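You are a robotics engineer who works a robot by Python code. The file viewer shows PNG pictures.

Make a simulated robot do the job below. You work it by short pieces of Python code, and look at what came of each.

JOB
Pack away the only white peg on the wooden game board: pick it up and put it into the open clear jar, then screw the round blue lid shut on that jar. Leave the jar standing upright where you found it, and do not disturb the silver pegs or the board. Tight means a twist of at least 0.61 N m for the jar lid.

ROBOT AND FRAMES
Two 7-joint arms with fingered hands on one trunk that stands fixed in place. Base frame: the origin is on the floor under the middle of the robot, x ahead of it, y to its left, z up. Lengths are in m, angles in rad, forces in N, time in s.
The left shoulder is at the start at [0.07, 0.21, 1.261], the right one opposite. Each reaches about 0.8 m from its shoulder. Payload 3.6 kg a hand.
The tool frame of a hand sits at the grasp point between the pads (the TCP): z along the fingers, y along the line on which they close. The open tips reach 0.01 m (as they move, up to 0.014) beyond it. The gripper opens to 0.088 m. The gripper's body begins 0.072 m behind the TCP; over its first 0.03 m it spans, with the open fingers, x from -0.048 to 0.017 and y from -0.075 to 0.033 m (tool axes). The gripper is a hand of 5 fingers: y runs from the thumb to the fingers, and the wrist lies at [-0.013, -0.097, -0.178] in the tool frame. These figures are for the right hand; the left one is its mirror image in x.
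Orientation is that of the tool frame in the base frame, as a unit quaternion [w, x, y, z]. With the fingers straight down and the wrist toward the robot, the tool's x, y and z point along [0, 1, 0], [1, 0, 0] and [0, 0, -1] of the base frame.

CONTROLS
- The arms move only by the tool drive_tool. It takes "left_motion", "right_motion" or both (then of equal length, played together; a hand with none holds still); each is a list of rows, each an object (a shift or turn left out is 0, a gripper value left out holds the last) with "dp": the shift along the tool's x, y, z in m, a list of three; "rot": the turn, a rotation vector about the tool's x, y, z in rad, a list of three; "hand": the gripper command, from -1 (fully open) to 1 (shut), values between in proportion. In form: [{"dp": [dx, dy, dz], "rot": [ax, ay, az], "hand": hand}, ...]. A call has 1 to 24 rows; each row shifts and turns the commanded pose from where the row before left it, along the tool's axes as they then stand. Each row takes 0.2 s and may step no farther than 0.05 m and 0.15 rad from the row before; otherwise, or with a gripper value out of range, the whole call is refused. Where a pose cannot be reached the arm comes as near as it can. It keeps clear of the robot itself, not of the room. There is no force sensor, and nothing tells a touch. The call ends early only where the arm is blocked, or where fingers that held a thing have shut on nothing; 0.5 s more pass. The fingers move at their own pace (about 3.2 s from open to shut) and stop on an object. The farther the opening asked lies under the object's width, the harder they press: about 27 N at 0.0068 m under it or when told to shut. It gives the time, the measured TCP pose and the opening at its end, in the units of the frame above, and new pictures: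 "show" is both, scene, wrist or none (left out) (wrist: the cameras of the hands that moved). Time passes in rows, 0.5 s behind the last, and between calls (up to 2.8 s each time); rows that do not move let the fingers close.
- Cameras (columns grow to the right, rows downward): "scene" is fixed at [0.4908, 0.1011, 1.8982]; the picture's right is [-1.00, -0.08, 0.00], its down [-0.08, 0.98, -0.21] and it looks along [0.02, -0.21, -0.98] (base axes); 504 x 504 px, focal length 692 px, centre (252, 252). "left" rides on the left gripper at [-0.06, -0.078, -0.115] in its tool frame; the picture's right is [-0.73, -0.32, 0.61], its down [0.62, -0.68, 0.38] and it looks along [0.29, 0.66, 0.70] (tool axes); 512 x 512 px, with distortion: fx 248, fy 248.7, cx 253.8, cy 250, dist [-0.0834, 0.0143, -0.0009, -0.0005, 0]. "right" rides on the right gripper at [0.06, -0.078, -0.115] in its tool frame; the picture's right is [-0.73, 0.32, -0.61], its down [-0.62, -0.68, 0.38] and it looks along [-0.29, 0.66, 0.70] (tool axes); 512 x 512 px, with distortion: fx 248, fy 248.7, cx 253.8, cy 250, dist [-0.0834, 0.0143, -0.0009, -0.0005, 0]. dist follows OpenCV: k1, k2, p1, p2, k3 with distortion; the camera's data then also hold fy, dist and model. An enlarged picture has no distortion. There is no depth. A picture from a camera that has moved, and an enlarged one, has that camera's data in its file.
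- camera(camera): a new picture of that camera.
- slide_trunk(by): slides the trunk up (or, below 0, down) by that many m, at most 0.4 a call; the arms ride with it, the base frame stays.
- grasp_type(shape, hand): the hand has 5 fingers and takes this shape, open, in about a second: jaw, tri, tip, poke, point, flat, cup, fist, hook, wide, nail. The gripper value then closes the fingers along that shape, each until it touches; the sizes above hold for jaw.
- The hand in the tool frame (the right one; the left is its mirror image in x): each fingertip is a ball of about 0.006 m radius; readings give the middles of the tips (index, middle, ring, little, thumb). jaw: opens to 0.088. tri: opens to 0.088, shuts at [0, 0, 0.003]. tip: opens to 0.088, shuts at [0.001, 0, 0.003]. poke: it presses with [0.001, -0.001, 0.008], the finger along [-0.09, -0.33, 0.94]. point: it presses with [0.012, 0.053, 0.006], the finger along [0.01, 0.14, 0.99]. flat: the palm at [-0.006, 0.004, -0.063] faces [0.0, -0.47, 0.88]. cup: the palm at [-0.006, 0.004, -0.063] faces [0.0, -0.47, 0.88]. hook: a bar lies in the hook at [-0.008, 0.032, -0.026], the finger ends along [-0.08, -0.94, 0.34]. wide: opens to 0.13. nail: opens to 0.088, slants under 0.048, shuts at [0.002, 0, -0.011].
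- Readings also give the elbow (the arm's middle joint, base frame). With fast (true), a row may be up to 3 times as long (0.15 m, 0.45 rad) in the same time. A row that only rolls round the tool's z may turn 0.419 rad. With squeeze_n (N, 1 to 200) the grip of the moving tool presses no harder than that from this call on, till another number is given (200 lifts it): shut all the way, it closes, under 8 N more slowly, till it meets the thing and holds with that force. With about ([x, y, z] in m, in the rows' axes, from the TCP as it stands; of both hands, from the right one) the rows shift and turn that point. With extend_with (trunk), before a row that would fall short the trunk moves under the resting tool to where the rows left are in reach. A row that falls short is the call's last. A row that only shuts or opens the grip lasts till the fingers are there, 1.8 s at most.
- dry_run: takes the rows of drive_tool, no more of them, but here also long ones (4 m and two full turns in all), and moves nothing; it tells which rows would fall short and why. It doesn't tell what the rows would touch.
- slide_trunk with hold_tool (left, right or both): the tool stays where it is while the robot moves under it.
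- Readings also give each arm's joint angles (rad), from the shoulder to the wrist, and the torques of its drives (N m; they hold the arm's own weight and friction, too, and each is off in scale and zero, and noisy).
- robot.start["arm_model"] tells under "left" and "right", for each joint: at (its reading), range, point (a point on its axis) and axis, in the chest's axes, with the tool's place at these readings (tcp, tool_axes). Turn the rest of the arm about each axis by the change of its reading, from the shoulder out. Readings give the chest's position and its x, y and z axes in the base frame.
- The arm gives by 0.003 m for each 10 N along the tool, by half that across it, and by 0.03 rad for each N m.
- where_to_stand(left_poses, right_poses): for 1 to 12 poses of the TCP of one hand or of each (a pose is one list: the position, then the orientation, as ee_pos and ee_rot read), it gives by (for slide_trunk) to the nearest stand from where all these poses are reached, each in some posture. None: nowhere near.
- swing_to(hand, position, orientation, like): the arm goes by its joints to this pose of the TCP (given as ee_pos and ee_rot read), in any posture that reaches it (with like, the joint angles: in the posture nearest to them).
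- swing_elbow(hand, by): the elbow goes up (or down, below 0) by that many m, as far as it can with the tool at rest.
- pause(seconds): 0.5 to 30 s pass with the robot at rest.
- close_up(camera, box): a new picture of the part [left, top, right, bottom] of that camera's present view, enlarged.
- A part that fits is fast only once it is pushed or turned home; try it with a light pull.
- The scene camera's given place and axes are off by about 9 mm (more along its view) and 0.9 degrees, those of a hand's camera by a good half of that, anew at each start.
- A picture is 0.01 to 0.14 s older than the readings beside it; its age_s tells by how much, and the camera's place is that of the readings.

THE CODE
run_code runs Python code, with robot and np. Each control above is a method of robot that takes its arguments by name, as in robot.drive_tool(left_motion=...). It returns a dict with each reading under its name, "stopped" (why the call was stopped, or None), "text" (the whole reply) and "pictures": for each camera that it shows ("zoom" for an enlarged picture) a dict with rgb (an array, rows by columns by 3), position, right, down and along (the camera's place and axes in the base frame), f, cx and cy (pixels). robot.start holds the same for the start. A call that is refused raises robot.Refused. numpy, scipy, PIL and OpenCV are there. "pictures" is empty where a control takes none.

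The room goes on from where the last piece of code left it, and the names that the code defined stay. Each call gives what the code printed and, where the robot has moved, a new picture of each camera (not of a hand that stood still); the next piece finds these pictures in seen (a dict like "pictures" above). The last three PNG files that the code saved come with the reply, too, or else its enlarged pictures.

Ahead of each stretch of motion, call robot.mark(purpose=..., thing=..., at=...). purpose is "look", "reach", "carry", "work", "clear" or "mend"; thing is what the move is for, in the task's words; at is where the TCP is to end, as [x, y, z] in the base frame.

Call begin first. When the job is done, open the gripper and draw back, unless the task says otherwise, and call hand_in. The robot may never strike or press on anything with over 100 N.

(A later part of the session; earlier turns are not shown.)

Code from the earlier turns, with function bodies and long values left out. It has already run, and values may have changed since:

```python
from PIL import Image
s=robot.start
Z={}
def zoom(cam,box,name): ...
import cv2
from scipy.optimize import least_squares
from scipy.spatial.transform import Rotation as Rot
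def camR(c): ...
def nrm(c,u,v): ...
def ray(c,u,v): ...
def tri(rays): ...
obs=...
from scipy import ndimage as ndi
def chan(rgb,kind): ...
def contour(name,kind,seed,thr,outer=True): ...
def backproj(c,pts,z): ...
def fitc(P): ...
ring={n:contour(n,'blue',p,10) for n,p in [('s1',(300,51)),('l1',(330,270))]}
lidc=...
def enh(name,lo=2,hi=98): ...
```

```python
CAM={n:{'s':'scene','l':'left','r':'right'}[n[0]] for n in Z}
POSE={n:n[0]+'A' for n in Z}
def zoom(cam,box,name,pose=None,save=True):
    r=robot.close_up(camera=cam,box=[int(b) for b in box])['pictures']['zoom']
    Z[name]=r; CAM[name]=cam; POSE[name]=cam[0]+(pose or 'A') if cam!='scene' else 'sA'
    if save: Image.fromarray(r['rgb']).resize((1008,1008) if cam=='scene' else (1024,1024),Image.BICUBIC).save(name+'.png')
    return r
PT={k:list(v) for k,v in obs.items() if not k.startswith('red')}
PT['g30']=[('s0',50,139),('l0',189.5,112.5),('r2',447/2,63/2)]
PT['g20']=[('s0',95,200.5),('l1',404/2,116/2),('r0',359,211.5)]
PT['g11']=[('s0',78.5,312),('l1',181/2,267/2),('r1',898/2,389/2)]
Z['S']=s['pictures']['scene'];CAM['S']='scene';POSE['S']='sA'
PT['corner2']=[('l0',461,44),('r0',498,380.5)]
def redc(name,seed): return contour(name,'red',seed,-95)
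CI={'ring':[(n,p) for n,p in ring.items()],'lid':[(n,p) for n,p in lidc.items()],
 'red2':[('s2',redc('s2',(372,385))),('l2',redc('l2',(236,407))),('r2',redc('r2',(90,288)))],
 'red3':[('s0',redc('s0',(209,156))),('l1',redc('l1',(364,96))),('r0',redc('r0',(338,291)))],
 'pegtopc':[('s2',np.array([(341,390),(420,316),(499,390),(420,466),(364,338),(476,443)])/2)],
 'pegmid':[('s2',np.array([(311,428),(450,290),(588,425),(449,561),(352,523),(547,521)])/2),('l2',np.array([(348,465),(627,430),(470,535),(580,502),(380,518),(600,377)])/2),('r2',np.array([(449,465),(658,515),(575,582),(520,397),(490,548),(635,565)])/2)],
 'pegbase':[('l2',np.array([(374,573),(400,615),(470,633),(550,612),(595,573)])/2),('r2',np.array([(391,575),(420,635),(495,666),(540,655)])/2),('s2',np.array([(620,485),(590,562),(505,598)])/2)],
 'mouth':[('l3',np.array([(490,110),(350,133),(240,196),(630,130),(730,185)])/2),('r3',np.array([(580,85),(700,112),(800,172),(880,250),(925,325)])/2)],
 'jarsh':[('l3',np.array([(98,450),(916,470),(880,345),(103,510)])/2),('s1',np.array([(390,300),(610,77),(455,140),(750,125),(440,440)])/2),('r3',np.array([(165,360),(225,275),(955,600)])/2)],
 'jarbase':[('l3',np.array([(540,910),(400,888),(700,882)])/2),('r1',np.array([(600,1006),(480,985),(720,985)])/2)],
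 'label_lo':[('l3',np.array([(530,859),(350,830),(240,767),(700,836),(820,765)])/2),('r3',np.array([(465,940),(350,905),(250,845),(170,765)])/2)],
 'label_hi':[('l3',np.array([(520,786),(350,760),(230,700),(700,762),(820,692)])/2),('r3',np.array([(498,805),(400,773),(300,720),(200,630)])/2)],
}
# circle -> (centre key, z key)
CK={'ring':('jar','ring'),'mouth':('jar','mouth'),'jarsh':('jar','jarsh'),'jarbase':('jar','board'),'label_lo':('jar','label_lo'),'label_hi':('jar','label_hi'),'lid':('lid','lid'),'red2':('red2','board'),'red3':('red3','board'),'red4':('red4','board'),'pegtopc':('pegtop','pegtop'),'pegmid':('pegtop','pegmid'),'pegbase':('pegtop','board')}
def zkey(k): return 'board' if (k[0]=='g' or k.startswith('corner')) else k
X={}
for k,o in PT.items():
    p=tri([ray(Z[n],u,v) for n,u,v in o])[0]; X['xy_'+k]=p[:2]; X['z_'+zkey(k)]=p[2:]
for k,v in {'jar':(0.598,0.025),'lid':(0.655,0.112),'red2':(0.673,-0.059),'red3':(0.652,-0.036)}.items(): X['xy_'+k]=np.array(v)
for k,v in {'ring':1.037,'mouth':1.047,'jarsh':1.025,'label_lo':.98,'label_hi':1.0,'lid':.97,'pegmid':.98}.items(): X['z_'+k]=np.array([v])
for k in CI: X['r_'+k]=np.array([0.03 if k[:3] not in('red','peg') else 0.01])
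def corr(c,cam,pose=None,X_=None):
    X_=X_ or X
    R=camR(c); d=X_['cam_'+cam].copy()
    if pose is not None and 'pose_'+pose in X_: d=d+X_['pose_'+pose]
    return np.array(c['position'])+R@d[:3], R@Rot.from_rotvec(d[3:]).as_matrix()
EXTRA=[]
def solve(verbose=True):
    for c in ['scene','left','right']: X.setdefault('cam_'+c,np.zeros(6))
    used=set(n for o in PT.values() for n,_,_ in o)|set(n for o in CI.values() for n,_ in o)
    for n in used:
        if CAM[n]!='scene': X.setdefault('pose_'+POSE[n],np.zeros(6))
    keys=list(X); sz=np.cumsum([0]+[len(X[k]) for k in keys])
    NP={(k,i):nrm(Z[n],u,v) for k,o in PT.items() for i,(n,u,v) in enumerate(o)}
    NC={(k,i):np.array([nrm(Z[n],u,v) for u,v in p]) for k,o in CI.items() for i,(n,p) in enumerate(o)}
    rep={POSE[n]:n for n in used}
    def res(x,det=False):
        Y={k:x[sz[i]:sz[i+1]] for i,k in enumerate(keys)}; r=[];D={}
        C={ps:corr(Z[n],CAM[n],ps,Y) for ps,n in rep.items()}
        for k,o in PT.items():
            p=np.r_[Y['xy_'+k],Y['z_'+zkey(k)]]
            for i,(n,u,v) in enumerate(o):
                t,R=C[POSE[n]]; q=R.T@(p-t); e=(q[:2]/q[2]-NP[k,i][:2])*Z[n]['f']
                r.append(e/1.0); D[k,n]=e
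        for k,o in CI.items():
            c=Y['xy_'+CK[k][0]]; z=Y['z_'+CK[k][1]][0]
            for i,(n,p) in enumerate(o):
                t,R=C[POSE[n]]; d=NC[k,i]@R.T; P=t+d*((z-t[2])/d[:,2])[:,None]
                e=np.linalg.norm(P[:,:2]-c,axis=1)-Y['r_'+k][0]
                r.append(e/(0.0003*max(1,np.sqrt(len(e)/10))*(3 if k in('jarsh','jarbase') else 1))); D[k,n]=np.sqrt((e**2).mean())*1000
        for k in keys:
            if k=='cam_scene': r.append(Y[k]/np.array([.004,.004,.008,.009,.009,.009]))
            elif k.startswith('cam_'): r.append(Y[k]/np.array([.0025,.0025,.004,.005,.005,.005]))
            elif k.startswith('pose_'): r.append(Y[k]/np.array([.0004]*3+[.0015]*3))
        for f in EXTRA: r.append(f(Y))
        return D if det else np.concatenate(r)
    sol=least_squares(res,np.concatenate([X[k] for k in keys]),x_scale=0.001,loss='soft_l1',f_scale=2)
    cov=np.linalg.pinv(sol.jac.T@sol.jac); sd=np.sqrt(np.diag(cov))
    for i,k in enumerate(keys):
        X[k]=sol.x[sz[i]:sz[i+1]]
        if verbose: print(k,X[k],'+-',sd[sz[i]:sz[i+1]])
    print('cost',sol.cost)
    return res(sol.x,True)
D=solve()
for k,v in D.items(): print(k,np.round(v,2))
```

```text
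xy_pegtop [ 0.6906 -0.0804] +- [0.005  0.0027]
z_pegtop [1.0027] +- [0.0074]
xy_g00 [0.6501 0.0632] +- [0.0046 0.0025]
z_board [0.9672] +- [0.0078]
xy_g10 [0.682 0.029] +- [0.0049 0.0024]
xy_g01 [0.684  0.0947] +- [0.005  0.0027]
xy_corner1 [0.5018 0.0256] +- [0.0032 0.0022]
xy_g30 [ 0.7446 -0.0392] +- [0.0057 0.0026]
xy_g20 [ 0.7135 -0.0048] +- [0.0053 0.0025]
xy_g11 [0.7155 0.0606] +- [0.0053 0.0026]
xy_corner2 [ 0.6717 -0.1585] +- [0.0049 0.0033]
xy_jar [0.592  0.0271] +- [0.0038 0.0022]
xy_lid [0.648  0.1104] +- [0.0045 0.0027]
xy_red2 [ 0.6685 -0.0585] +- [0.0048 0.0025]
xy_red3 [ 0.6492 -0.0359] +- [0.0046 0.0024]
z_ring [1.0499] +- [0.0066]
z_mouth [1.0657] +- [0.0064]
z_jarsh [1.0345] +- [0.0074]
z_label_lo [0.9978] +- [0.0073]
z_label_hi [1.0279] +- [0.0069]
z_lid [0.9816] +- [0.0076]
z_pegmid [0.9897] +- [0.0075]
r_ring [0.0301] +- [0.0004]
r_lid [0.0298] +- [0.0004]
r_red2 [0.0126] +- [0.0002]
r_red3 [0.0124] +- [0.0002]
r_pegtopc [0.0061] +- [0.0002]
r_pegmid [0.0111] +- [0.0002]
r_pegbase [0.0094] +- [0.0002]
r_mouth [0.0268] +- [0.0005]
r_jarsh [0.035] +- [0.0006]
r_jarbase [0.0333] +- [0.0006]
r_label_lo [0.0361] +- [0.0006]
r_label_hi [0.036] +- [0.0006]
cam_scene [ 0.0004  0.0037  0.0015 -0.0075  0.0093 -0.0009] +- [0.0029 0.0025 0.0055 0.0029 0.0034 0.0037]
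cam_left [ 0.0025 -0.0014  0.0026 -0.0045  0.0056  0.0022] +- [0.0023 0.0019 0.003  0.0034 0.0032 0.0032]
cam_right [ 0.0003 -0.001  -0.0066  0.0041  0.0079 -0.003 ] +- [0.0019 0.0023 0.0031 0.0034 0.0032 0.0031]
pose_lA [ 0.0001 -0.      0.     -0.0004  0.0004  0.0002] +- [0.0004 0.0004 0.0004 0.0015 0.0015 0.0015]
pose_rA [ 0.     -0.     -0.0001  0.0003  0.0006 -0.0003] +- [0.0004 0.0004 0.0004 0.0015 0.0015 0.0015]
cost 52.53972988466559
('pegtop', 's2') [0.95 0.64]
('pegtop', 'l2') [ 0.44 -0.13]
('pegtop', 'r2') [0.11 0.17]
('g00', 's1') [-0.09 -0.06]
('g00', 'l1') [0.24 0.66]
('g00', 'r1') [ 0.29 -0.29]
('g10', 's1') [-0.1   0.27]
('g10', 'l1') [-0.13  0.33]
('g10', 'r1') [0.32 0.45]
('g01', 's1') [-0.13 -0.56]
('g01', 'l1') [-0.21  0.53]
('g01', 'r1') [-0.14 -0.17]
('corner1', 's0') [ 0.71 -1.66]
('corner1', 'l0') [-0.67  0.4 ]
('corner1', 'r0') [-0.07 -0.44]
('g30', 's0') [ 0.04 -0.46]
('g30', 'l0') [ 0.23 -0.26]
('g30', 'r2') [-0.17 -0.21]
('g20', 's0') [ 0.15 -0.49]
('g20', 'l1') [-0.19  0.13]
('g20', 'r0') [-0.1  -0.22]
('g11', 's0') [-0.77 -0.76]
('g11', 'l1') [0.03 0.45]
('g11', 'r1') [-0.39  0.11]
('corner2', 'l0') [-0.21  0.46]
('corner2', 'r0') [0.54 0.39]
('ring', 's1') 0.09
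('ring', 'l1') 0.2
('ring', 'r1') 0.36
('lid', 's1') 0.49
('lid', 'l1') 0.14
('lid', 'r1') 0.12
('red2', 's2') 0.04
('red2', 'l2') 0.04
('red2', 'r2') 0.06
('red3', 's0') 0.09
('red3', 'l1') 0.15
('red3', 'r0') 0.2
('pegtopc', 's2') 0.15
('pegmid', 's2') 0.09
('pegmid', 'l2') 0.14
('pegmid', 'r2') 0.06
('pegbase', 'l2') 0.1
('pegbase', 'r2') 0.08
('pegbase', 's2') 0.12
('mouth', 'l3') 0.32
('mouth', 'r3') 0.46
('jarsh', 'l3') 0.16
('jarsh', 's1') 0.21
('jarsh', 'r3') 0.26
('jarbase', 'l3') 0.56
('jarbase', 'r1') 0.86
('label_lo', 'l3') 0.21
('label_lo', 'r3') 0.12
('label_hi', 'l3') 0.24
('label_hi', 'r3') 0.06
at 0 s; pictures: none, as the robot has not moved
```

```python
AM=s['arm_model']
def fk(side,q,full=False):
    m=AM[side]; R=np.eye(3); t=np.zeros(3); pts=[];axs=[]
    for i in range(7):
        a=np.array(m['axis'][i]);a/=np.linalg.norm(a); p=np.array(m['point'][i])
        pts.append(R@p+t);axs.append(R@a)
        Ri=Rot.from_rotvec(a*(q[i]-m['at'][i])).as_matrix()
        t=t+R@(p-Ri@p); R=R@Ri
    T=np.array(m['tool_axes']).T
    out=(R@np.array(m['tcp'])+t,R@T)
    return out+(np.array(pts),np.array(axs)) if full else out
def Rdown(psi):
    y=np.array([np.cos(psi),np.sin(psi),0]);z=np.array([0,0,-1.]);return np.stack([np.cross(y,z),y,z],1)
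def Rside(az,tilt):
    z=np.array([np.cos(az)*np.cos(tilt),np.sin(az)*np.cos(tilt),-np.sin(tilt)]);y=np.array([np.sin(az),-np.cos(az),0]);return np.stack([np.cross(y,z),y,z],1)
def ik(side,p,R,q0,chest=np.array([0.0026,0.0009,1.2621])):
    rg=np.array(AM[side]['range'])
    def f(q):
        a,b=fk(side,q); return np.r_[(a+chest-p),0.3*Rot.from_matrix(b@R.T).as_rotvec(),1e-3*(q-q0)]
    r=least_squares(f,np.clip(q0,rg[:,0]+.051,rg[:,1]-.051),bounds=(rg[:,0]+.05,rg[:,1]-.05))
    return r.x,np.linalg.norm(r.fun[:6])
def q2R(q): return Rot.from_quat([q[1],q[2],q[3],q[0]]).as_matrix()
def R2q(R): q=Rot.from_matrix(R).as_quat(); return [float(q[3]),float(q[0]),float(q[1]),float(q[2])]
ql=np.array(s['left_joint angles']);qr=np.array(s['right_joint angles'])
for dz in [0,0.07,0.13]:
    ch=np.array([0.0026,0.0009,1.2621+dz])
    print('dz',dz)
    for rng in [range(-20,101,20),range(-40,-161,-20)]:
        q=ql
        for ps in rng:
            q,e=ik('left',np.array([0.594,0.026,1.06]),Rdown(np.radians(ps)),q,ch)
            print(' ',ps,np.round(q,2),round(e,4))
    print(' lid',[ (ps,round(ik('left',np.array([0.65,0.11,0.975]),Rdown(np.radians(ps)),ql,ch)[1],4)) for ps in (0,30,45,60)])
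    print(' peg',ik('right',np.array([0.692,-0.08,0.995]),Rdown(0.2),qr,ch))
    print(' hold',ik('right',np.array([0.594,0.026,1.017]),Rside(np.radians(55),0.1),qr,ch))
```

```text
dz 0
  -20 [-1.1   2.52  0.95  1.89  1.17 -0.66  1.17] 0.0807
  0 [-1.1   2.52  0.98  1.94  1.09 -0.87  1.53] 0.0972
  20 [-1.1   2.52  1.01  1.96  1.12 -1.06  1.81] 0.1196
  40 [-1.1   2.52  1.04  1.96  1.2  -1.23  2.06] 0.1446
  60 [-1.1   2.52  1.07  1.94  1.33 -1.36  2.31] 0.1692
  80 [-1.1   2.52  1.03  1.9   1.47 -1.36  2.56] 0.1928
  100 [-1.1   2.52  1.01  1.86  1.64 -1.36  2.82] 0.2123
  -40 [-1.1   2.52  0.92  1.82  1.46 -0.47  0.61] 0.0734
  -60 [-1.1   2.52  0.9   1.75  2.02 -0.42 -0.2 ] 0.0771
  -80 [-1.1   2.52  0.89  1.68  2.46 -0.54 -0.89] 0.0908
  -100 [-1.1   2.52  0.89  1.64  2.63 -0.72 -1.32] 0.1117
  -120 [-1.1   2.52  0.91  1.61  2.66 -0.9  -1.63] 0.1362
  -140 [-1.1   2.52  0.93  1.6   2.62 -1.08 -1.89] 0.1613
  -160 [-1.1   2.52  0.97  1.61  2.52 -1.23 -2.13] 0.1844
 lid [(0, np.float64(0.1067)), (30, np.float64(0.1338)), (45, np.float64(0.1504)), (60, np.float64(0.1674))]
 peg (array([-1.1019,  2.5156,  0.7542,  1.7088,  1.1323, -0.4761,  1.232 ]), np.float64(0.13109225911591885))
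 hold (array([-1.1019,  2.5156,  0.5913,  2.1359,  2.8123,  0.9053,  0.7178]), np.float64(0.1563389487495127))
dz 0.07
  -20 [-1.1   2.52  0.8   1.93  0.97 -0.54  1.36] 0.11
  0 [-1.1   2.52  0.83  1.97  0.94 -0.75  1.67] 0.1248
  20 [-1.1   2.52  0.87  1.99  1.01 -0.94  1.92] 0.145
  40 [-1.1   2.52  0.9   1.99  1.12 -1.1   2.15] 0.1678
  60 [-1.1   2.52  0.93  1.98  1.27 -1.23  2.38] 0.1904
  80 [-1.1   2.52  0.95  1.94  1.44 -1.32  2.61] 0.2105
  100 [-1.1   2.52  0.95  1.9   1.62 -1.36  2.86] 0.2262
  -40 [-1.1   2.52  0.77  1.87  1.22 -0.34  0.83] 0.1035
  -60 [-1.1   2.52  0.75  1.81  1.97 -0.26 -0.18] 0.1066
  -80 [-1.1   2.52  0.75  1.75  2.56 -0.39 -1.03] 0.1188
  -100 [-1.1   2.52  0.76  1.71  2.71 -0.58 -1.45] 0.1375
  -120 [-1.1   2.52  0.78  1.68  2.71 -0.76 -1.73] 0.1597
  -140 [-1.1   2.52  0.81  1.67  2.64 -0.93 -1.97] 0.1827
  -160 [-1.1   2.52  0.84  1.68  2.52 -1.09 -2.19] 0.204
 lid [(0, np.float64(0.1469)), (30, np.float64(0.1703)), (45, np.float64(0.1848)), (60, np.float64(0.1999))]
 peg (array([-1.1019,  2.5156,  0.6371,  1.7576,  0.9152, -0.3966,  1.4557]), np.float64(0.16729819761380016))
 hold (array([-1.1019,  2.5156,  0.5044,  2.134 ,  2.7562,  0.8744,  0.7709]), np.float64(0.20211055189197222))
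dz 0.13
  -20 [-1.1   2.52  0.68  1.96  0.77 -0.46  1.54] 0.1424
  0 [-1.1   2.52  0.71  1.99  0.81 -0.66  1.8 ] 0.1554
  20 [-1.1   2.52  0.75  2.01  0.91 -0.84  2.01] 0.1735
  40 [-1.1   2.52  0.79  2.01  1.05 -0.99  2.22] 0.1941
  60 [-1.1   2.52  0.82  2.    1.21 -1.11  2.43] 0.2147
  80 [-1.1   2.52  0.84  1.97  1.4  -1.2   2.65] 0.2332
  100 [-1.1   2.52  0.85  1.93  1.59 -1.26  2.88] 0.2476
  -40 [-1.1   2.52  0.66  1.91  0.92 -0.26  1.11] 0.1366
  -60 [-1.1   2.52  0.65  1.86  1.88 -0.15 -0.12] 0.1393
  -80 [-1.1   2.52  0.65  1.8   2.68 -0.28 -1.19] 0.1499
  -100 [-1.1   2.52  0.66  1.76  2.79 -0.47 -1.58] 0.1665
  -120 [-1.1   2.52  0.68  1.74  2.75 -0.66 -1.83] 0.1865
  -140 [-1.1   2.52  0.71  1.72  2.66 -0.82 -2.04] 0.2075
  -160 [-1.1   2.52  0.75  1.73  2.53 -0.97 -2.25] 0.227
 lid [(0, np.float64(0.1867)), (30, np.float64(0.207)), (45, np.float64(0.2198)), (60, np.float64(0.2332))]
 peg (array([-1.1019,  2.5156,  0.5523,  1.7918,  0.7184, -0.355 ,  1.6534]), np.float64(0.2039443949955471))
 hold (array([-1.1019,  2.5156,  0.4391,  2.1295,  2.7131,  0.8454,  0.8102]), np.float64(0.24402650666816234))
at 0 s; pictures: none, as the robot has not moved
```

```python
def proj(name,P,cor=True):
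    c=Z[name]
    t,R=corr(c,CAM[name],POSE[name]) if cor else (np.array(c['position']),camR(c))
    q=(np.atleast_2d(P)-t)@R; x=q[:,0]/q[:,2];y=q[:,1]/q[:,2]
    if 'dist' in c:
        k1,k2,p1,p2,k3=c['dist'];r2=x*x+y*y;g=1+k1*r2+k2*r2*r2
        x,y=x*g+2*p1*x*y+p2*(r2+2*x*x),y*g+p1*(r2+2*y*y)+2*p2*x*y
    return np.c_[x*c['f']+c['cx'],y*c.get('fy',c['f'])+c['cy']],q[:,2]
def tips(st,side): return np.array(st[side+'_ee_pos'])+np.array(st[side+'_fingertips'])@q2R(st[side+'_ee_rot']).T
def circ(c,z,r,n=72):
    a=np.linspace(0,2*np.pi,n,endpoint=False);return np.c_[c[0]+r*np.cos(a),c[1]+r*np.sin(a),np.full(n,z)]
def overlay(name,balls=(),dots=(),out=None,gamma=1.0):
    a=(255*(Z[name]['rgb']/255.)**gamma).astype(np.uint8)
    im=cv2.resize(a,None,fx=2,fy=2,interpolation=cv2.INTER_CUBIC)
    if len(balls):
        uv,d=proj(name,np.array(balls))
        for (u,v),dd in zip(uv,d):
            cv2.circle(im,(int(u*2),int(v*2)),int(2*0.006*Z[name]['f']/dd),(255,0,0),1);cv2.circle(im,(int(u*2),int(v*2)),2,(255,0,0),-1)
    cols=[(0,255,0),(255,0,255),(255,255,0),(0,255,255),(255,0,0)]
    for i,P in enumerate(dots):
        for u,v in proj(name,P)[0]:
            if abs(u)<3000 and abs(v)<3000: cv2.circle(im,(int(u*2),int(v*2)),1,cols[i%5],-1)
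    Image.fromarray(im).save((out or name)+'.png')
zoom('scene',[245,0,395,150],'s3',save=False);overlay('s3',tips(s,'right'),gamma=0.7)
zoom('right',[170,210,360,400],'r4',save=False);overlay('r4',tips(s,'right'),gamma=0.7)
zoom('left',[150,210,340,400],'l4',save=False);overlay('l4',tips(s,'left'),gamma=0.7)
```

```text
at 0 s; pictures: s3.png, r4.png, l4.png
```

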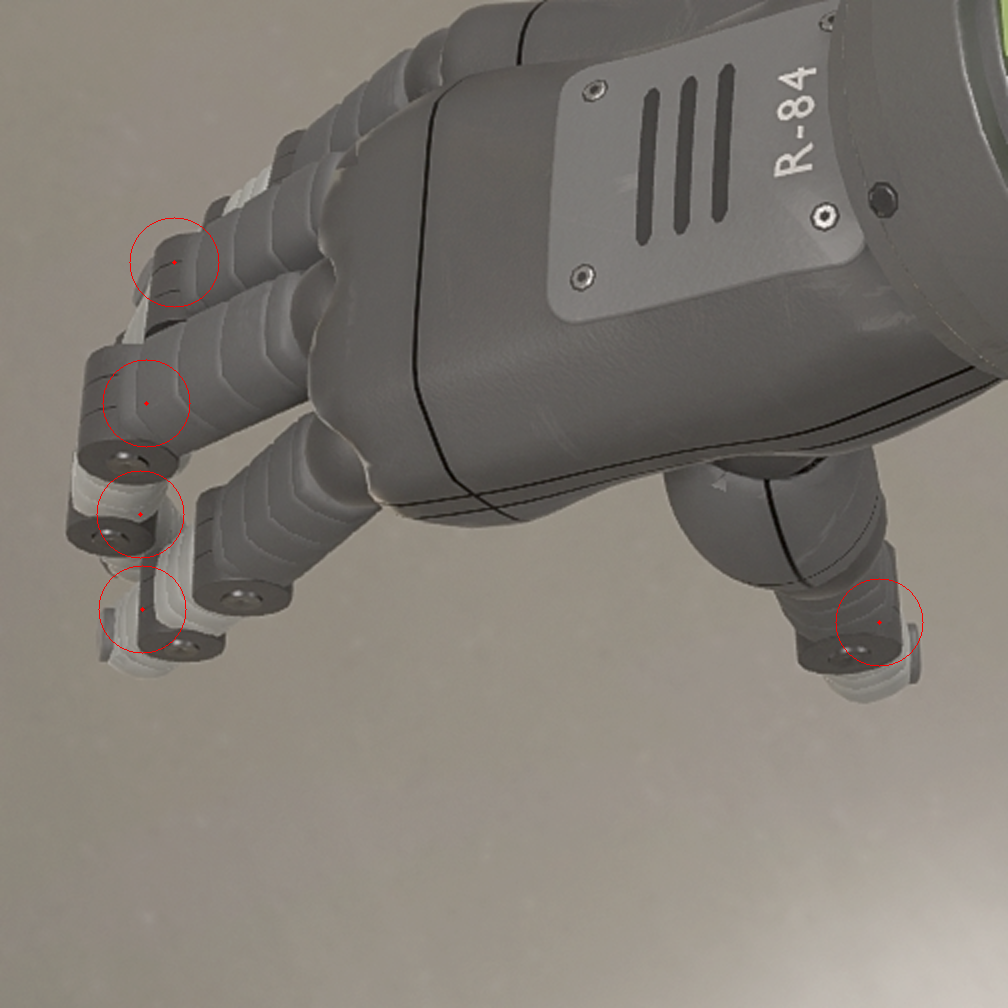

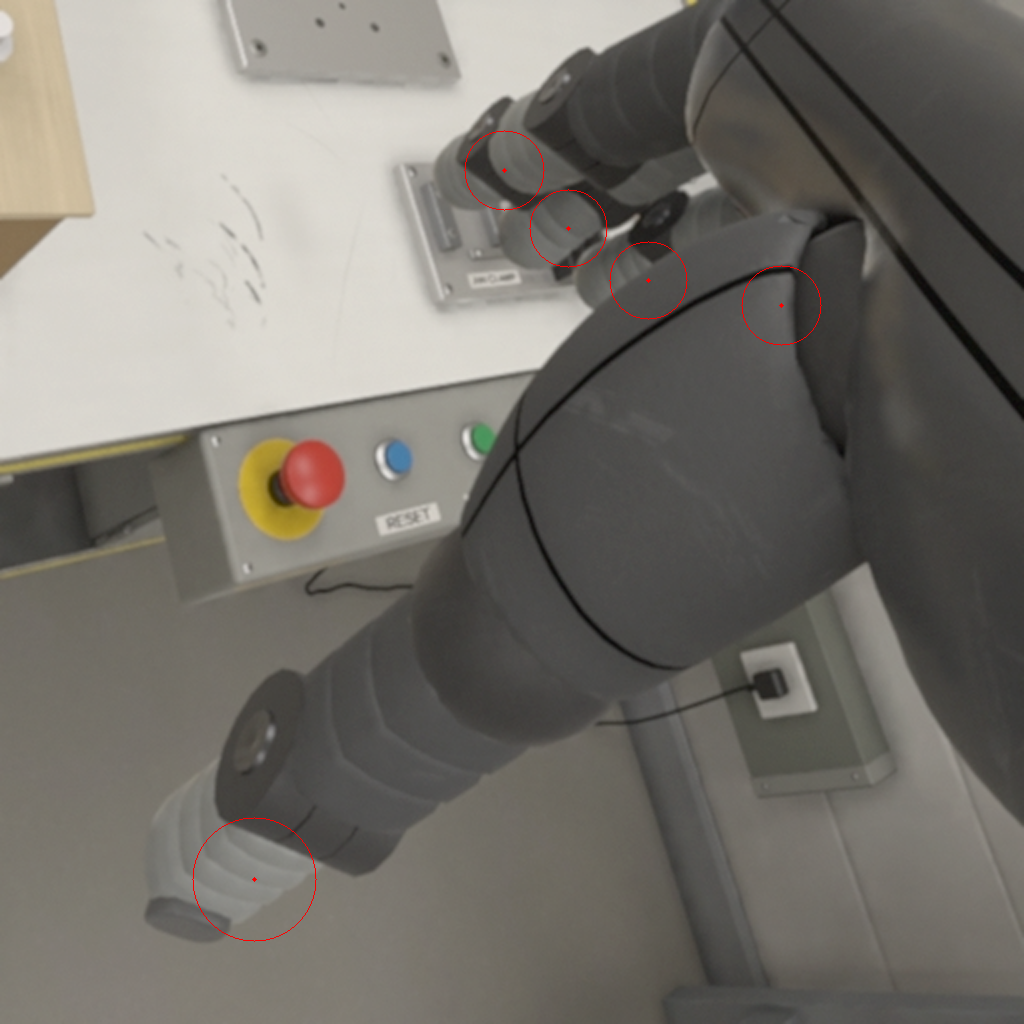

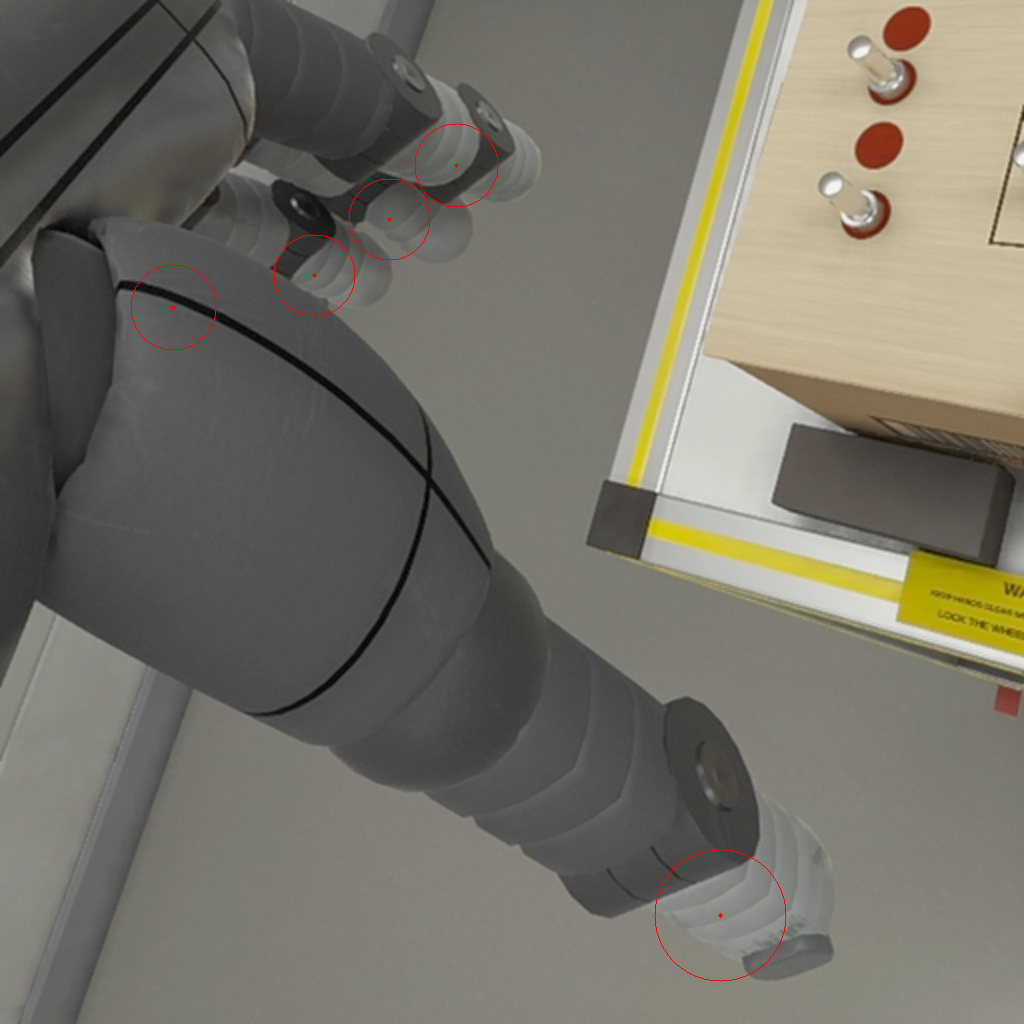

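```python
TIPOBS=[]
for n,side,d in [('r4','right',{0:(472,172),1:(535,232),2:(612,280),4:(203,862)}),('l4','left',{0:(503,163),1:(435,226),2:(355,268),4:(775,898)}),('s3','right',{0:(145,638),4:(868,662),1:(135,542)})]:
    T=tips(s,side)
    for i,uv in d.items():
        p,dd=proj(n,T[i],False)
        print(n,i,(np.array(uv)/2-p[0])*dd/Z[n]['f']*1000)
        TIPOBS.append((n,T[i],np.array(uv)/2))
rs=np.random.RandomState(0)
def iks(side,p,R,ch,n=12):
    rg=np.array(AM[side]['range']);out=[]
    for i in range(n):
        q,e=ik(side,p,R,rs.uniform(rg[:,0],rg[:,1]),ch)
        if e<1e-3: out.append(q)
    return out
ch=np.array([0.0026,0.0009,1.2621])
for lab,side,p,R in [('peg','right',[0.692,-0.08,0.995],Rdown(0.2)),('hold','right',[0.594,0.026,1.017],Rside(np.radians(55),0.1)),('lid','left',[0.65,0.11,0.975],Rdown(0.3))]:
    print(lab)
    for q in iks(side,np.array(p),R,ch): print('  ',np.round(q,2),fk(side,q,True)[2][3]+ch)
print(robot.where_to_stand(right_poses=[[0.692,-0.08,0.995]+R2q(Rdown(0.2)),[0.594,0.026,1.017]+R2q(Rside(np.radians(55),0.1))],left_poses=[[0.65,0.11,0.975]+R2q(Rdown(0.3)),[0.594,0.026,1.06]+R2q(Rdown(0.8)),[0.594,0.026,1.06]+R2q(Rdown(-1.6))])['text'])
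print(robot.dry_run(right_motion=[{'dp':[0.09,0.25,0.2]},{'dp':[0,0,0.11]}])['text'])
```

```text
r4 0 [-6.6663  2.3468]
r4 1 [-7.3763  2.3802]
r4 2 [-8.497   1.5417]
r4 4 [-5.1816 -3.4072]
l4 0 [2.7008 0.2014]
l4 1 [2.6832 1.6259]
l4 2 [ 1.8379 -0.3078]
l4 4 [2.1171 0.4679]
s3 0 [-5.689  -5.0822]
s3 4 [-7.3564 -3.3451]
s3 1 [-6.7904 -5.3658]
peg
   [ 1.34  0.33 -1.45  1.06 -2.15  0.96 -2.49] [ 0.3626 -0.2814  1.1985]
   [ 1.64  0.27 -2.07  1.06 -1.74  0.67 -2.34] [ 0.3723 -0.2677  1.271 ]
   [ 0.95  0.08 -0.53  1.06  0.35 -1.26  0.23] [ 0.3353 -0.2184  1.1061]
   [ 0.9  -0.35  0.26  1.06 -0.3  -1.27 -0.25] [ 0.315  -0.1108  1.1038]
   [ 1.18  0.29 -1.13  1.06 -2.36  1.09 -2.61] [ 0.3543 -0.2708  1.161 ]
   [ 0.89 -0.33  0.22  1.06 -0.26 -1.28 -0.22] [ 0.3156 -0.116   1.1016]
   [ 1.01  0.15 -0.69  1.06 -2.67  1.22 -2.82] [ 0.3408 -0.2368  1.1181]
   [ 1.08  0.22 -0.88  1.06  0.61 -1.17  0.42] [ 0.347  -0.2549  1.1356]
hold
   [ 0.4   0.26 -0.81  1.68  2.5   0.58 -0.55] [ 0.2056 -0.2691  0.9923]
   [ 0.24  0.07 -0.55  1.68  2.68  0.44 -1.01] [ 0.1675 -0.2158  0.9702]
   [ 0.1  -0.29 -0.19  1.68  0.17 -0.37  1.08] [ 0.1284 -0.1162  0.9745]
   [ 0.1  -0.3  -0.18  1.68  0.2  -0.38  1.04] [ 0.1275 -0.1125  0.9756]
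   [ 0.38  0.25 -0.79  1.68  2.51  0.57 -0.58] [ 0.2023 -0.2654  0.9899]
lid
   [ 1.75  0.26 -2.27  1.31 -1.97  0.9  -1.5 ] [0.3704 0.2693 1.298 ]
   [ 1.33  0.4  -1.55  1.31  0.75 -1.26  1.36] [0.3556 0.3047 1.1947]
   [ 1.16  0.38 -1.26  1.31  0.56 -1.36  1.22] [0.3445 0.2981 1.1528]
   [ 1.86  0.14 -2.52  1.31 -1.8   0.73 -1.43] [0.3697 0.2376 1.3288]
   [ 1.16  0.38 -1.26  1.31  0.56 -1.36  1.22] [0.3445 0.2981 1.1527]
   [ 1.33  0.4  -1.55  1.31  0.74 -1.26  1.36] [0.3556 0.3047 1.1947]
by: -0.1
right hand would fall short: row 1, 2 (row 1: joint 1, 2 at its end (1 is at the shoulder); short by 0.124 m and 0.0 rad; another posture of the arm reaches the last pose; with extend_with the robot looks for a place from which the rows are in reach)
right fingertips at the last pose, as now bent (base frame): [[0.741, -0.075, 1.0], [0.742, -0.089, 0.999], [0.742, -0.103, 1.002], [0.74, -0.116, 1.018], [0.642, -0.08, 1.001]]
at 0 s; pictures: scene
```

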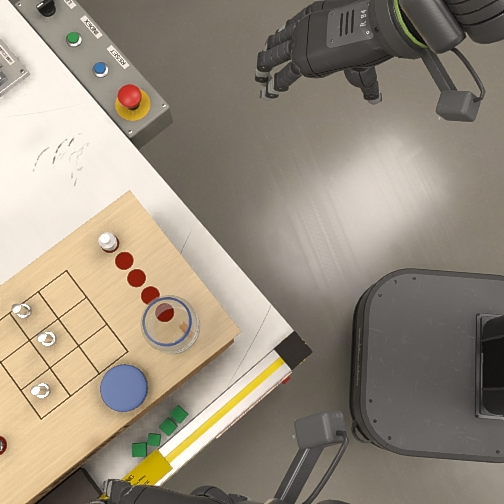

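```python
import inspect
X['tipoff']=np.zeros(2)
def tipres(Y):
    r=[]
    for n,P,uv in TIPOBS:
        t,R=corr(Z[n],CAM[n],POSE[n],Y); q=R.T@(P+np.array([0,0,-Y['tipoff'][0]])-t)
        r.append((q[:2]-nrm(Z[n],*uv)[:2]*q[2])/0.0012)
    r.append(Y['tipoff']/0.0015)
    return np.concatenate(r)
EXTRA[:]=[tipres]
D=solve()
print(tipres(X).reshape(-1,2)*1.2)
for dz in [0,0.1]:
    ch=np.array([0.0026,0.0009,1.2621+dz])
    print('dz',dz)
    for rng in [range(-20,101,20),range(-40,-161,-20)]:
        q=np.array([1.33,0.4,-1.55,1.31,0.75,-1.26,1.36])
        for ps in rng:
            q,e=ik('left',np.array([0.594,0.026,1.05]),Rdown(np.radians(ps)),q,ch)
            print(' ',ps,np.round(q,2),round(e,4),fk('left',q,True)[2][3]+ch)
```

```text
xy_pegtop [ 0.6944 -0.0813] +- [0.0022 0.001 ]
z_pegtop [0.9991] +- [0.0038]
xy_g00 [0.6528 0.0646] +- [0.002 0.001]
z_board [0.9631] +- [0.004]
xy_g10 [0.6853 0.03  ] +- [0.0022 0.0009]
xy_g01 [0.6871 0.0967] +- [0.0022 0.0011]
xy_corner1 [0.5022 0.026 ] +- [0.0013 0.0008]
xy_g30 [ 0.7492 -0.0392] +- [0.0026 0.001 ]
xy_g20 [ 0.7174 -0.0043] +- [0.0024 0.001 ]
xy_g11 [0.7193 0.0621] +- [0.0024 0.001 ]
xy_corner2 [ 0.6754 -0.1608] +- [0.0022 0.0014]
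xy_jar [0.5938 0.0278] +- [0.0015 0.0007]
xy_lid [0.6505 0.1126] +- [0.002  0.0011]
xy_red2 [ 0.6718 -0.059 ] +- [0.0021 0.0009]
xy_red3 [ 0.6522 -0.0362] +- [0.002  0.0009]
z_ring [1.0472] +- [0.0032]
z_mouth [1.0633] +- [0.0032]
z_jarsh [1.0314] +- [0.0046]
z_label_lo [0.9941] +- [0.0036]
z_label_hi [1.0248] +- [0.0034]
z_lid [0.9777] +- [0.0039]
z_pegmid [0.986] +- [0.0039]
r_ring [0.0305] +- [0.0002]
r_lid [0.0303] +- [0.0002]
r_red2 [0.0128] +- [0.0001]
r_red3 [0.0126] +- [0.0001]
r_pegtopc [0.0062] +- [0.0001]
r_pegmid [0.0112] +- [0.0001]
r_pegbase [0.0096] +- [0.0001]
r_mouth [0.0271] +- [0.0004]
r_jarsh [0.0356] +- [0.0005]
r_jarbase [0.0338] +- [0.0004]
r_label_lo [0.0367] +- [0.0004]
r_label_hi [0.0366] +- [0.0004]
cam_scene [ 0.0007  0.0035 -0.0096 -0.007   0.0083 -0.0035] +- [0.0021 0.0019 0.0026 0.0025 0.0031 0.0024]
cam_left [-0.0014 -0.0012 -0.0001 -0.0057  0.0051 -0.    ] +- [0.0012 0.001  0.0016 0.0031 0.0028 0.0023]
cam_right [ 0.0034 -0.0002 -0.0096  0.0053  0.007  -0.0051] +- [0.0012 0.001  0.0015 0.003  0.0029 0.0024]
pose_lA [-0.     -0.     -0.     -0.0004  0.0004 -0.    ] +- [0.0004 0.0004 0.0004 0.0015 0.0015 0.0014]
pose_rA [ 0.0001 -0.     -0.0001  0.0004  0.0005 -0.0004] +- [0.0004 0.0004 0.0004 0.0015 0.0015 0.0015]
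tipoff [0.0024 0.    ] +- [0.0016 0.0015]
cost 59.934123045166615
[[ 0.0659  0.2724]
 [ 0.1196 -0.2087]
 [ 0.4813  0.2818]
 [ 0.9727 -0.3501]
 [-0.7459  0.8546]
 [-0.6687 -0.6875]
 [ 0.2669  1.1756]
 [-0.2749 -0.3101]
 [-0.0915  0.1502]
 [-0.2948 -1.0995]
 [ 1.049   0.6095]
 [ 1.9485  0.    ]]
dz 0
  -20 [ 1.44  0.46 -1.5   1.59  0.97 -1.14  0.88] 0.0 [0.3556 0.3213 1.2271]
  0 [ 1.44  0.38 -1.51  1.58  0.84 -1.36  1.26] 0.0 [0.3632 0.2988 1.2269]
  20 [ 1.71  0.25 -1.87  1.5   1.07 -1.36  1.72] 0.0 [0.3723 0.2597 1.2962]
  40 [ 1.87  0.06 -2.13  1.35  1.38 -1.36  2.02] 0.0 [0.3685 0.2034 1.3384]
  60 [ 1.95 -0.16 -2.39  1.14  1.78 -1.36  2.17] 0.0 [0.3558 0.1424 1.3545]
  80 [ 1.98 -0.22 -2.52  1.1   2.03 -1.36  2.38] 0.0288 [0.35   0.1276 1.3601]
  100 [ 2.   -0.18 -2.52  1.15  2.16 -1.36  2.66] 0.066 [0.3517 0.14   1.3647]
  -40 [ 1.39  0.49 -1.42  1.52  1.19 -1.02  0.38] 0.0 [0.3503 0.3303 1.2159]
  -60 [ 1.34  0.47 -1.33  1.39  1.46 -1.03 -0.19] 0.0 [0.3511 0.3235 1.2052]
  -80 [ 1.32  0.38 -1.24  1.19  1.67 -1.19 -0.7 ] 0.0 [0.358  0.3003 1.1991]
  -100 [ 1.39  0.27 -1.31  0.92  1.89 -1.36 -1.17] 0.0 [0.3698 0.2652 1.2164]
  -120 [ 1.71  0.09 -2.21  0.69  2.81 -1.36 -1.77] 0.0103 [0.377  0.2144 1.2882]
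  -140 [ 1.78  0.09 -2.29  0.84  2.81 -1.36 -2.02] 0.0469 [0.3747 0.2164 1.3074]
  -160 [ 1.85  0.04 -2.4   0.95  2.81 -1.36 -2.3 ] 0.077 [0.371  0.2049 1.3276]
dz 0.1
  -20 [ 1.31  0.43 -1.62  1.49  0.82 -0.96  0.95] 0.0 [0.3508 0.3116 1.2851]
  0 [ 1.28  0.35 -1.6   1.49  0.68 -1.2   1.32] 0.0 [0.3557 0.2899 1.278 ]
  20 [ 1.38  0.24 -1.74  1.4   0.76 -1.36  1.7 ] 0.0 [0.3685 0.2564 1.3013]
  40 [ 1.58  0.05 -2.06  1.25  1.12 -1.36  2.06] 0.0 [0.3778 0.2021 1.3519]
  60 [ 1.66 -0.15 -2.31  1.02  1.52 -1.36  2.25] 0.0 [0.3706 0.1443 1.3705]
  80 [ 1.69 -0.26 -2.52  0.88  1.89 -1.36  2.4 ] 0.0185 [0.3629 0.1164 1.3745]
  100 [ 1.72 -0.21 -2.52  0.93  2.03 -1.36  2.67] 0.0537 [0.3664 0.1298 1.3824]
  -40 [ 1.28  0.46 -1.57  1.43  1.09 -0.8   0.4 ] 0.0 [0.3461 0.321  1.281 ]
  -60 [ 1.23  0.43 -1.45  1.29  1.44 -0.83 -0.27] 0.0 [0.3448 0.3142 1.2686]
  -80 [ 1.2   0.35 -1.33  1.07  1.68 -1.02 -0.85] 0.0 [0.3501 0.2887 1.2601]
  -100 [ 1.22  0.2  -1.27  0.76  1.8  -1.28 -1.34] 0.0 [0.361  0.2433 1.2665]
  -120 [ 1.47 -0.02 -2.25  0.42  2.81 -1.36 -1.91] 0.0095 [0.3729 0.1825 1.3142]
  -140 [ 1.55 -0.   -2.34  0.6   2.81 -1.36 -2.14] 0.0405 [0.3763 0.1891 1.3374]
  -160 [ 1.63 -0.04 -2.47  0.73  2.81 -1.36 -2.4 ] 0.0664 [0.3765 0.1807 1.3582]
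at 0 s; pictures: none, as the robot has not moved
```

```python
ch=np.array([0.0026,0.0009,1.2621])
psiP=np.radians(18)
pre=np.array([0.68,-0.086,1.13])
q,e=ik('right',pre,Rdown(psiP),np.array([1.3,0.3,-1.3,1.2,0.9,-1.15,0.5]),ch);print(q,e,fk('right',q,True)[2][3]+ch)
robot.mark(purpose='reach',thing='white peg',at=[0.694,-0.081,0.998])
st=robot.grasp_type(shape='tri',hand='right')
print(st['right_fingertips'])
st=robot.swing_to(hand='right',position=pre.tolist(),orientation=R2q(Rdown(psiP)),like=q.tolist())
print(st['text'])
```

```text
[ 1.4413  0.3771 -1.172   1.1753  1.0538 -1.2535  0.4313] 1.3749544920191186e-06 [ 0.364  -0.2973  1.2361]
[[0.007, 0.0488, 0.0012], [-0.0069, 0.0496, 0.0028], [-0.021, -0.0065, -0.0416], [-0.0303, -0.007, -0.0479], [0.0004, -0.0503, 0.0002]]
clock: 4.9
left_ee_pos: [0.5344, 0.1882, 1.3698]
left_ee_rot: [0.0, 0.707, 0.707, -0.001]
left_finger_gap: 0.088
left_shape: jaw
left_fingertips: [[-0.0048, 0.0488, 0.0016], [0.0089, 0.0505, 0.0021], [0.0229, 0.0502, 0.0001], [0.0355, 0.0472, -0.0158], [-0.0005, -0.0502, 0.0004]]
left_joint angles: [-0.433, 2.539, 0.862, 1.569, 2.002, -1.192, 0.738]
left_joint torques: [8.62, 3.34, 2.77, -3.25, -0.28, 0.57, 0.19]
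left_elbow: [0.1989, 0.366, 1.4932]
right_ee_pos: [0.68, -0.0857, 1.1295]
right_ee_rot: [0.001, 0.589, 0.808, 0.0]
right_finger_gap: 0.0866
right_shape: tri
right_fingertips: [[0.007, 0.0488, 0.0012], [-0.0069, 0.0496, 0.0028], [-0.0208, -0.0052, -0.0463], [-0.0298, -0.0074, -0.0502], [0.0004, -0.0503, 0.0002]]
right_joint angles: [1.414, 0.377, -1.117, 1.208, 1.009, -1.288, 0.436]
right_joint torques: [18.05, 1.37, 7.32, 3.35, -0.26, 0.42, 0.06]
right_elbow: [0.3622, -0.3018, 1.2274]
trunk travel left (down, up): [-0.797, 0.143]
chest position: [0.0041, 0.0012, 1.2603]
chest axes: [[1.0, 0.0, -0.0032], [0.0, 1.0, -0.0003], [0.0032, 0.0003, 1.0]]
at 5 s; pictures: scene, right
```

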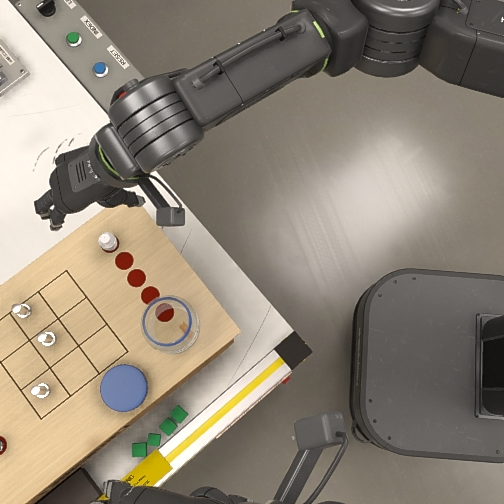

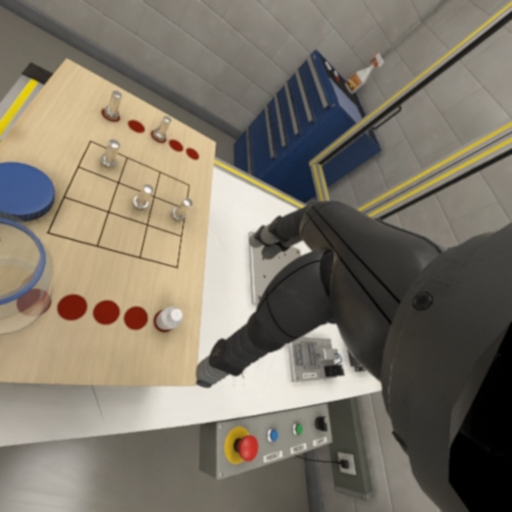

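```python
stB=st
def P3(k): return np.r_[X['xy_'+k],X['z_'+zkey(k)]]
def C3(k): return circ(X['xy_'+CK[k][0]],X['z_'+CK[k][1]][0],X['r_'+k][0])
def show(name,extra=(),balls=(),**kw):
    overlay(name,balls=balls,dots=[np.array([P3(k) for k in PT])]+[C3(k) for k in ('red2','red3','pegtopc','pegmid','ring','lid','mouth')]+list(extra),**kw)
zoom('right',[85,235,205,355],'rB1','B',False);show('rB1')
zoom('right',[0,150,160,310],'rB2','B',False);show('rB2')
zoom('scene',[25,150,155,280],'sB1','B',False);show('sB1',balls=tips(st,'right')[[0,1,4]],gamma=0.7)
```

```text
at 5 s; pictures: rB1.png, rB2.png, sB1.png
```

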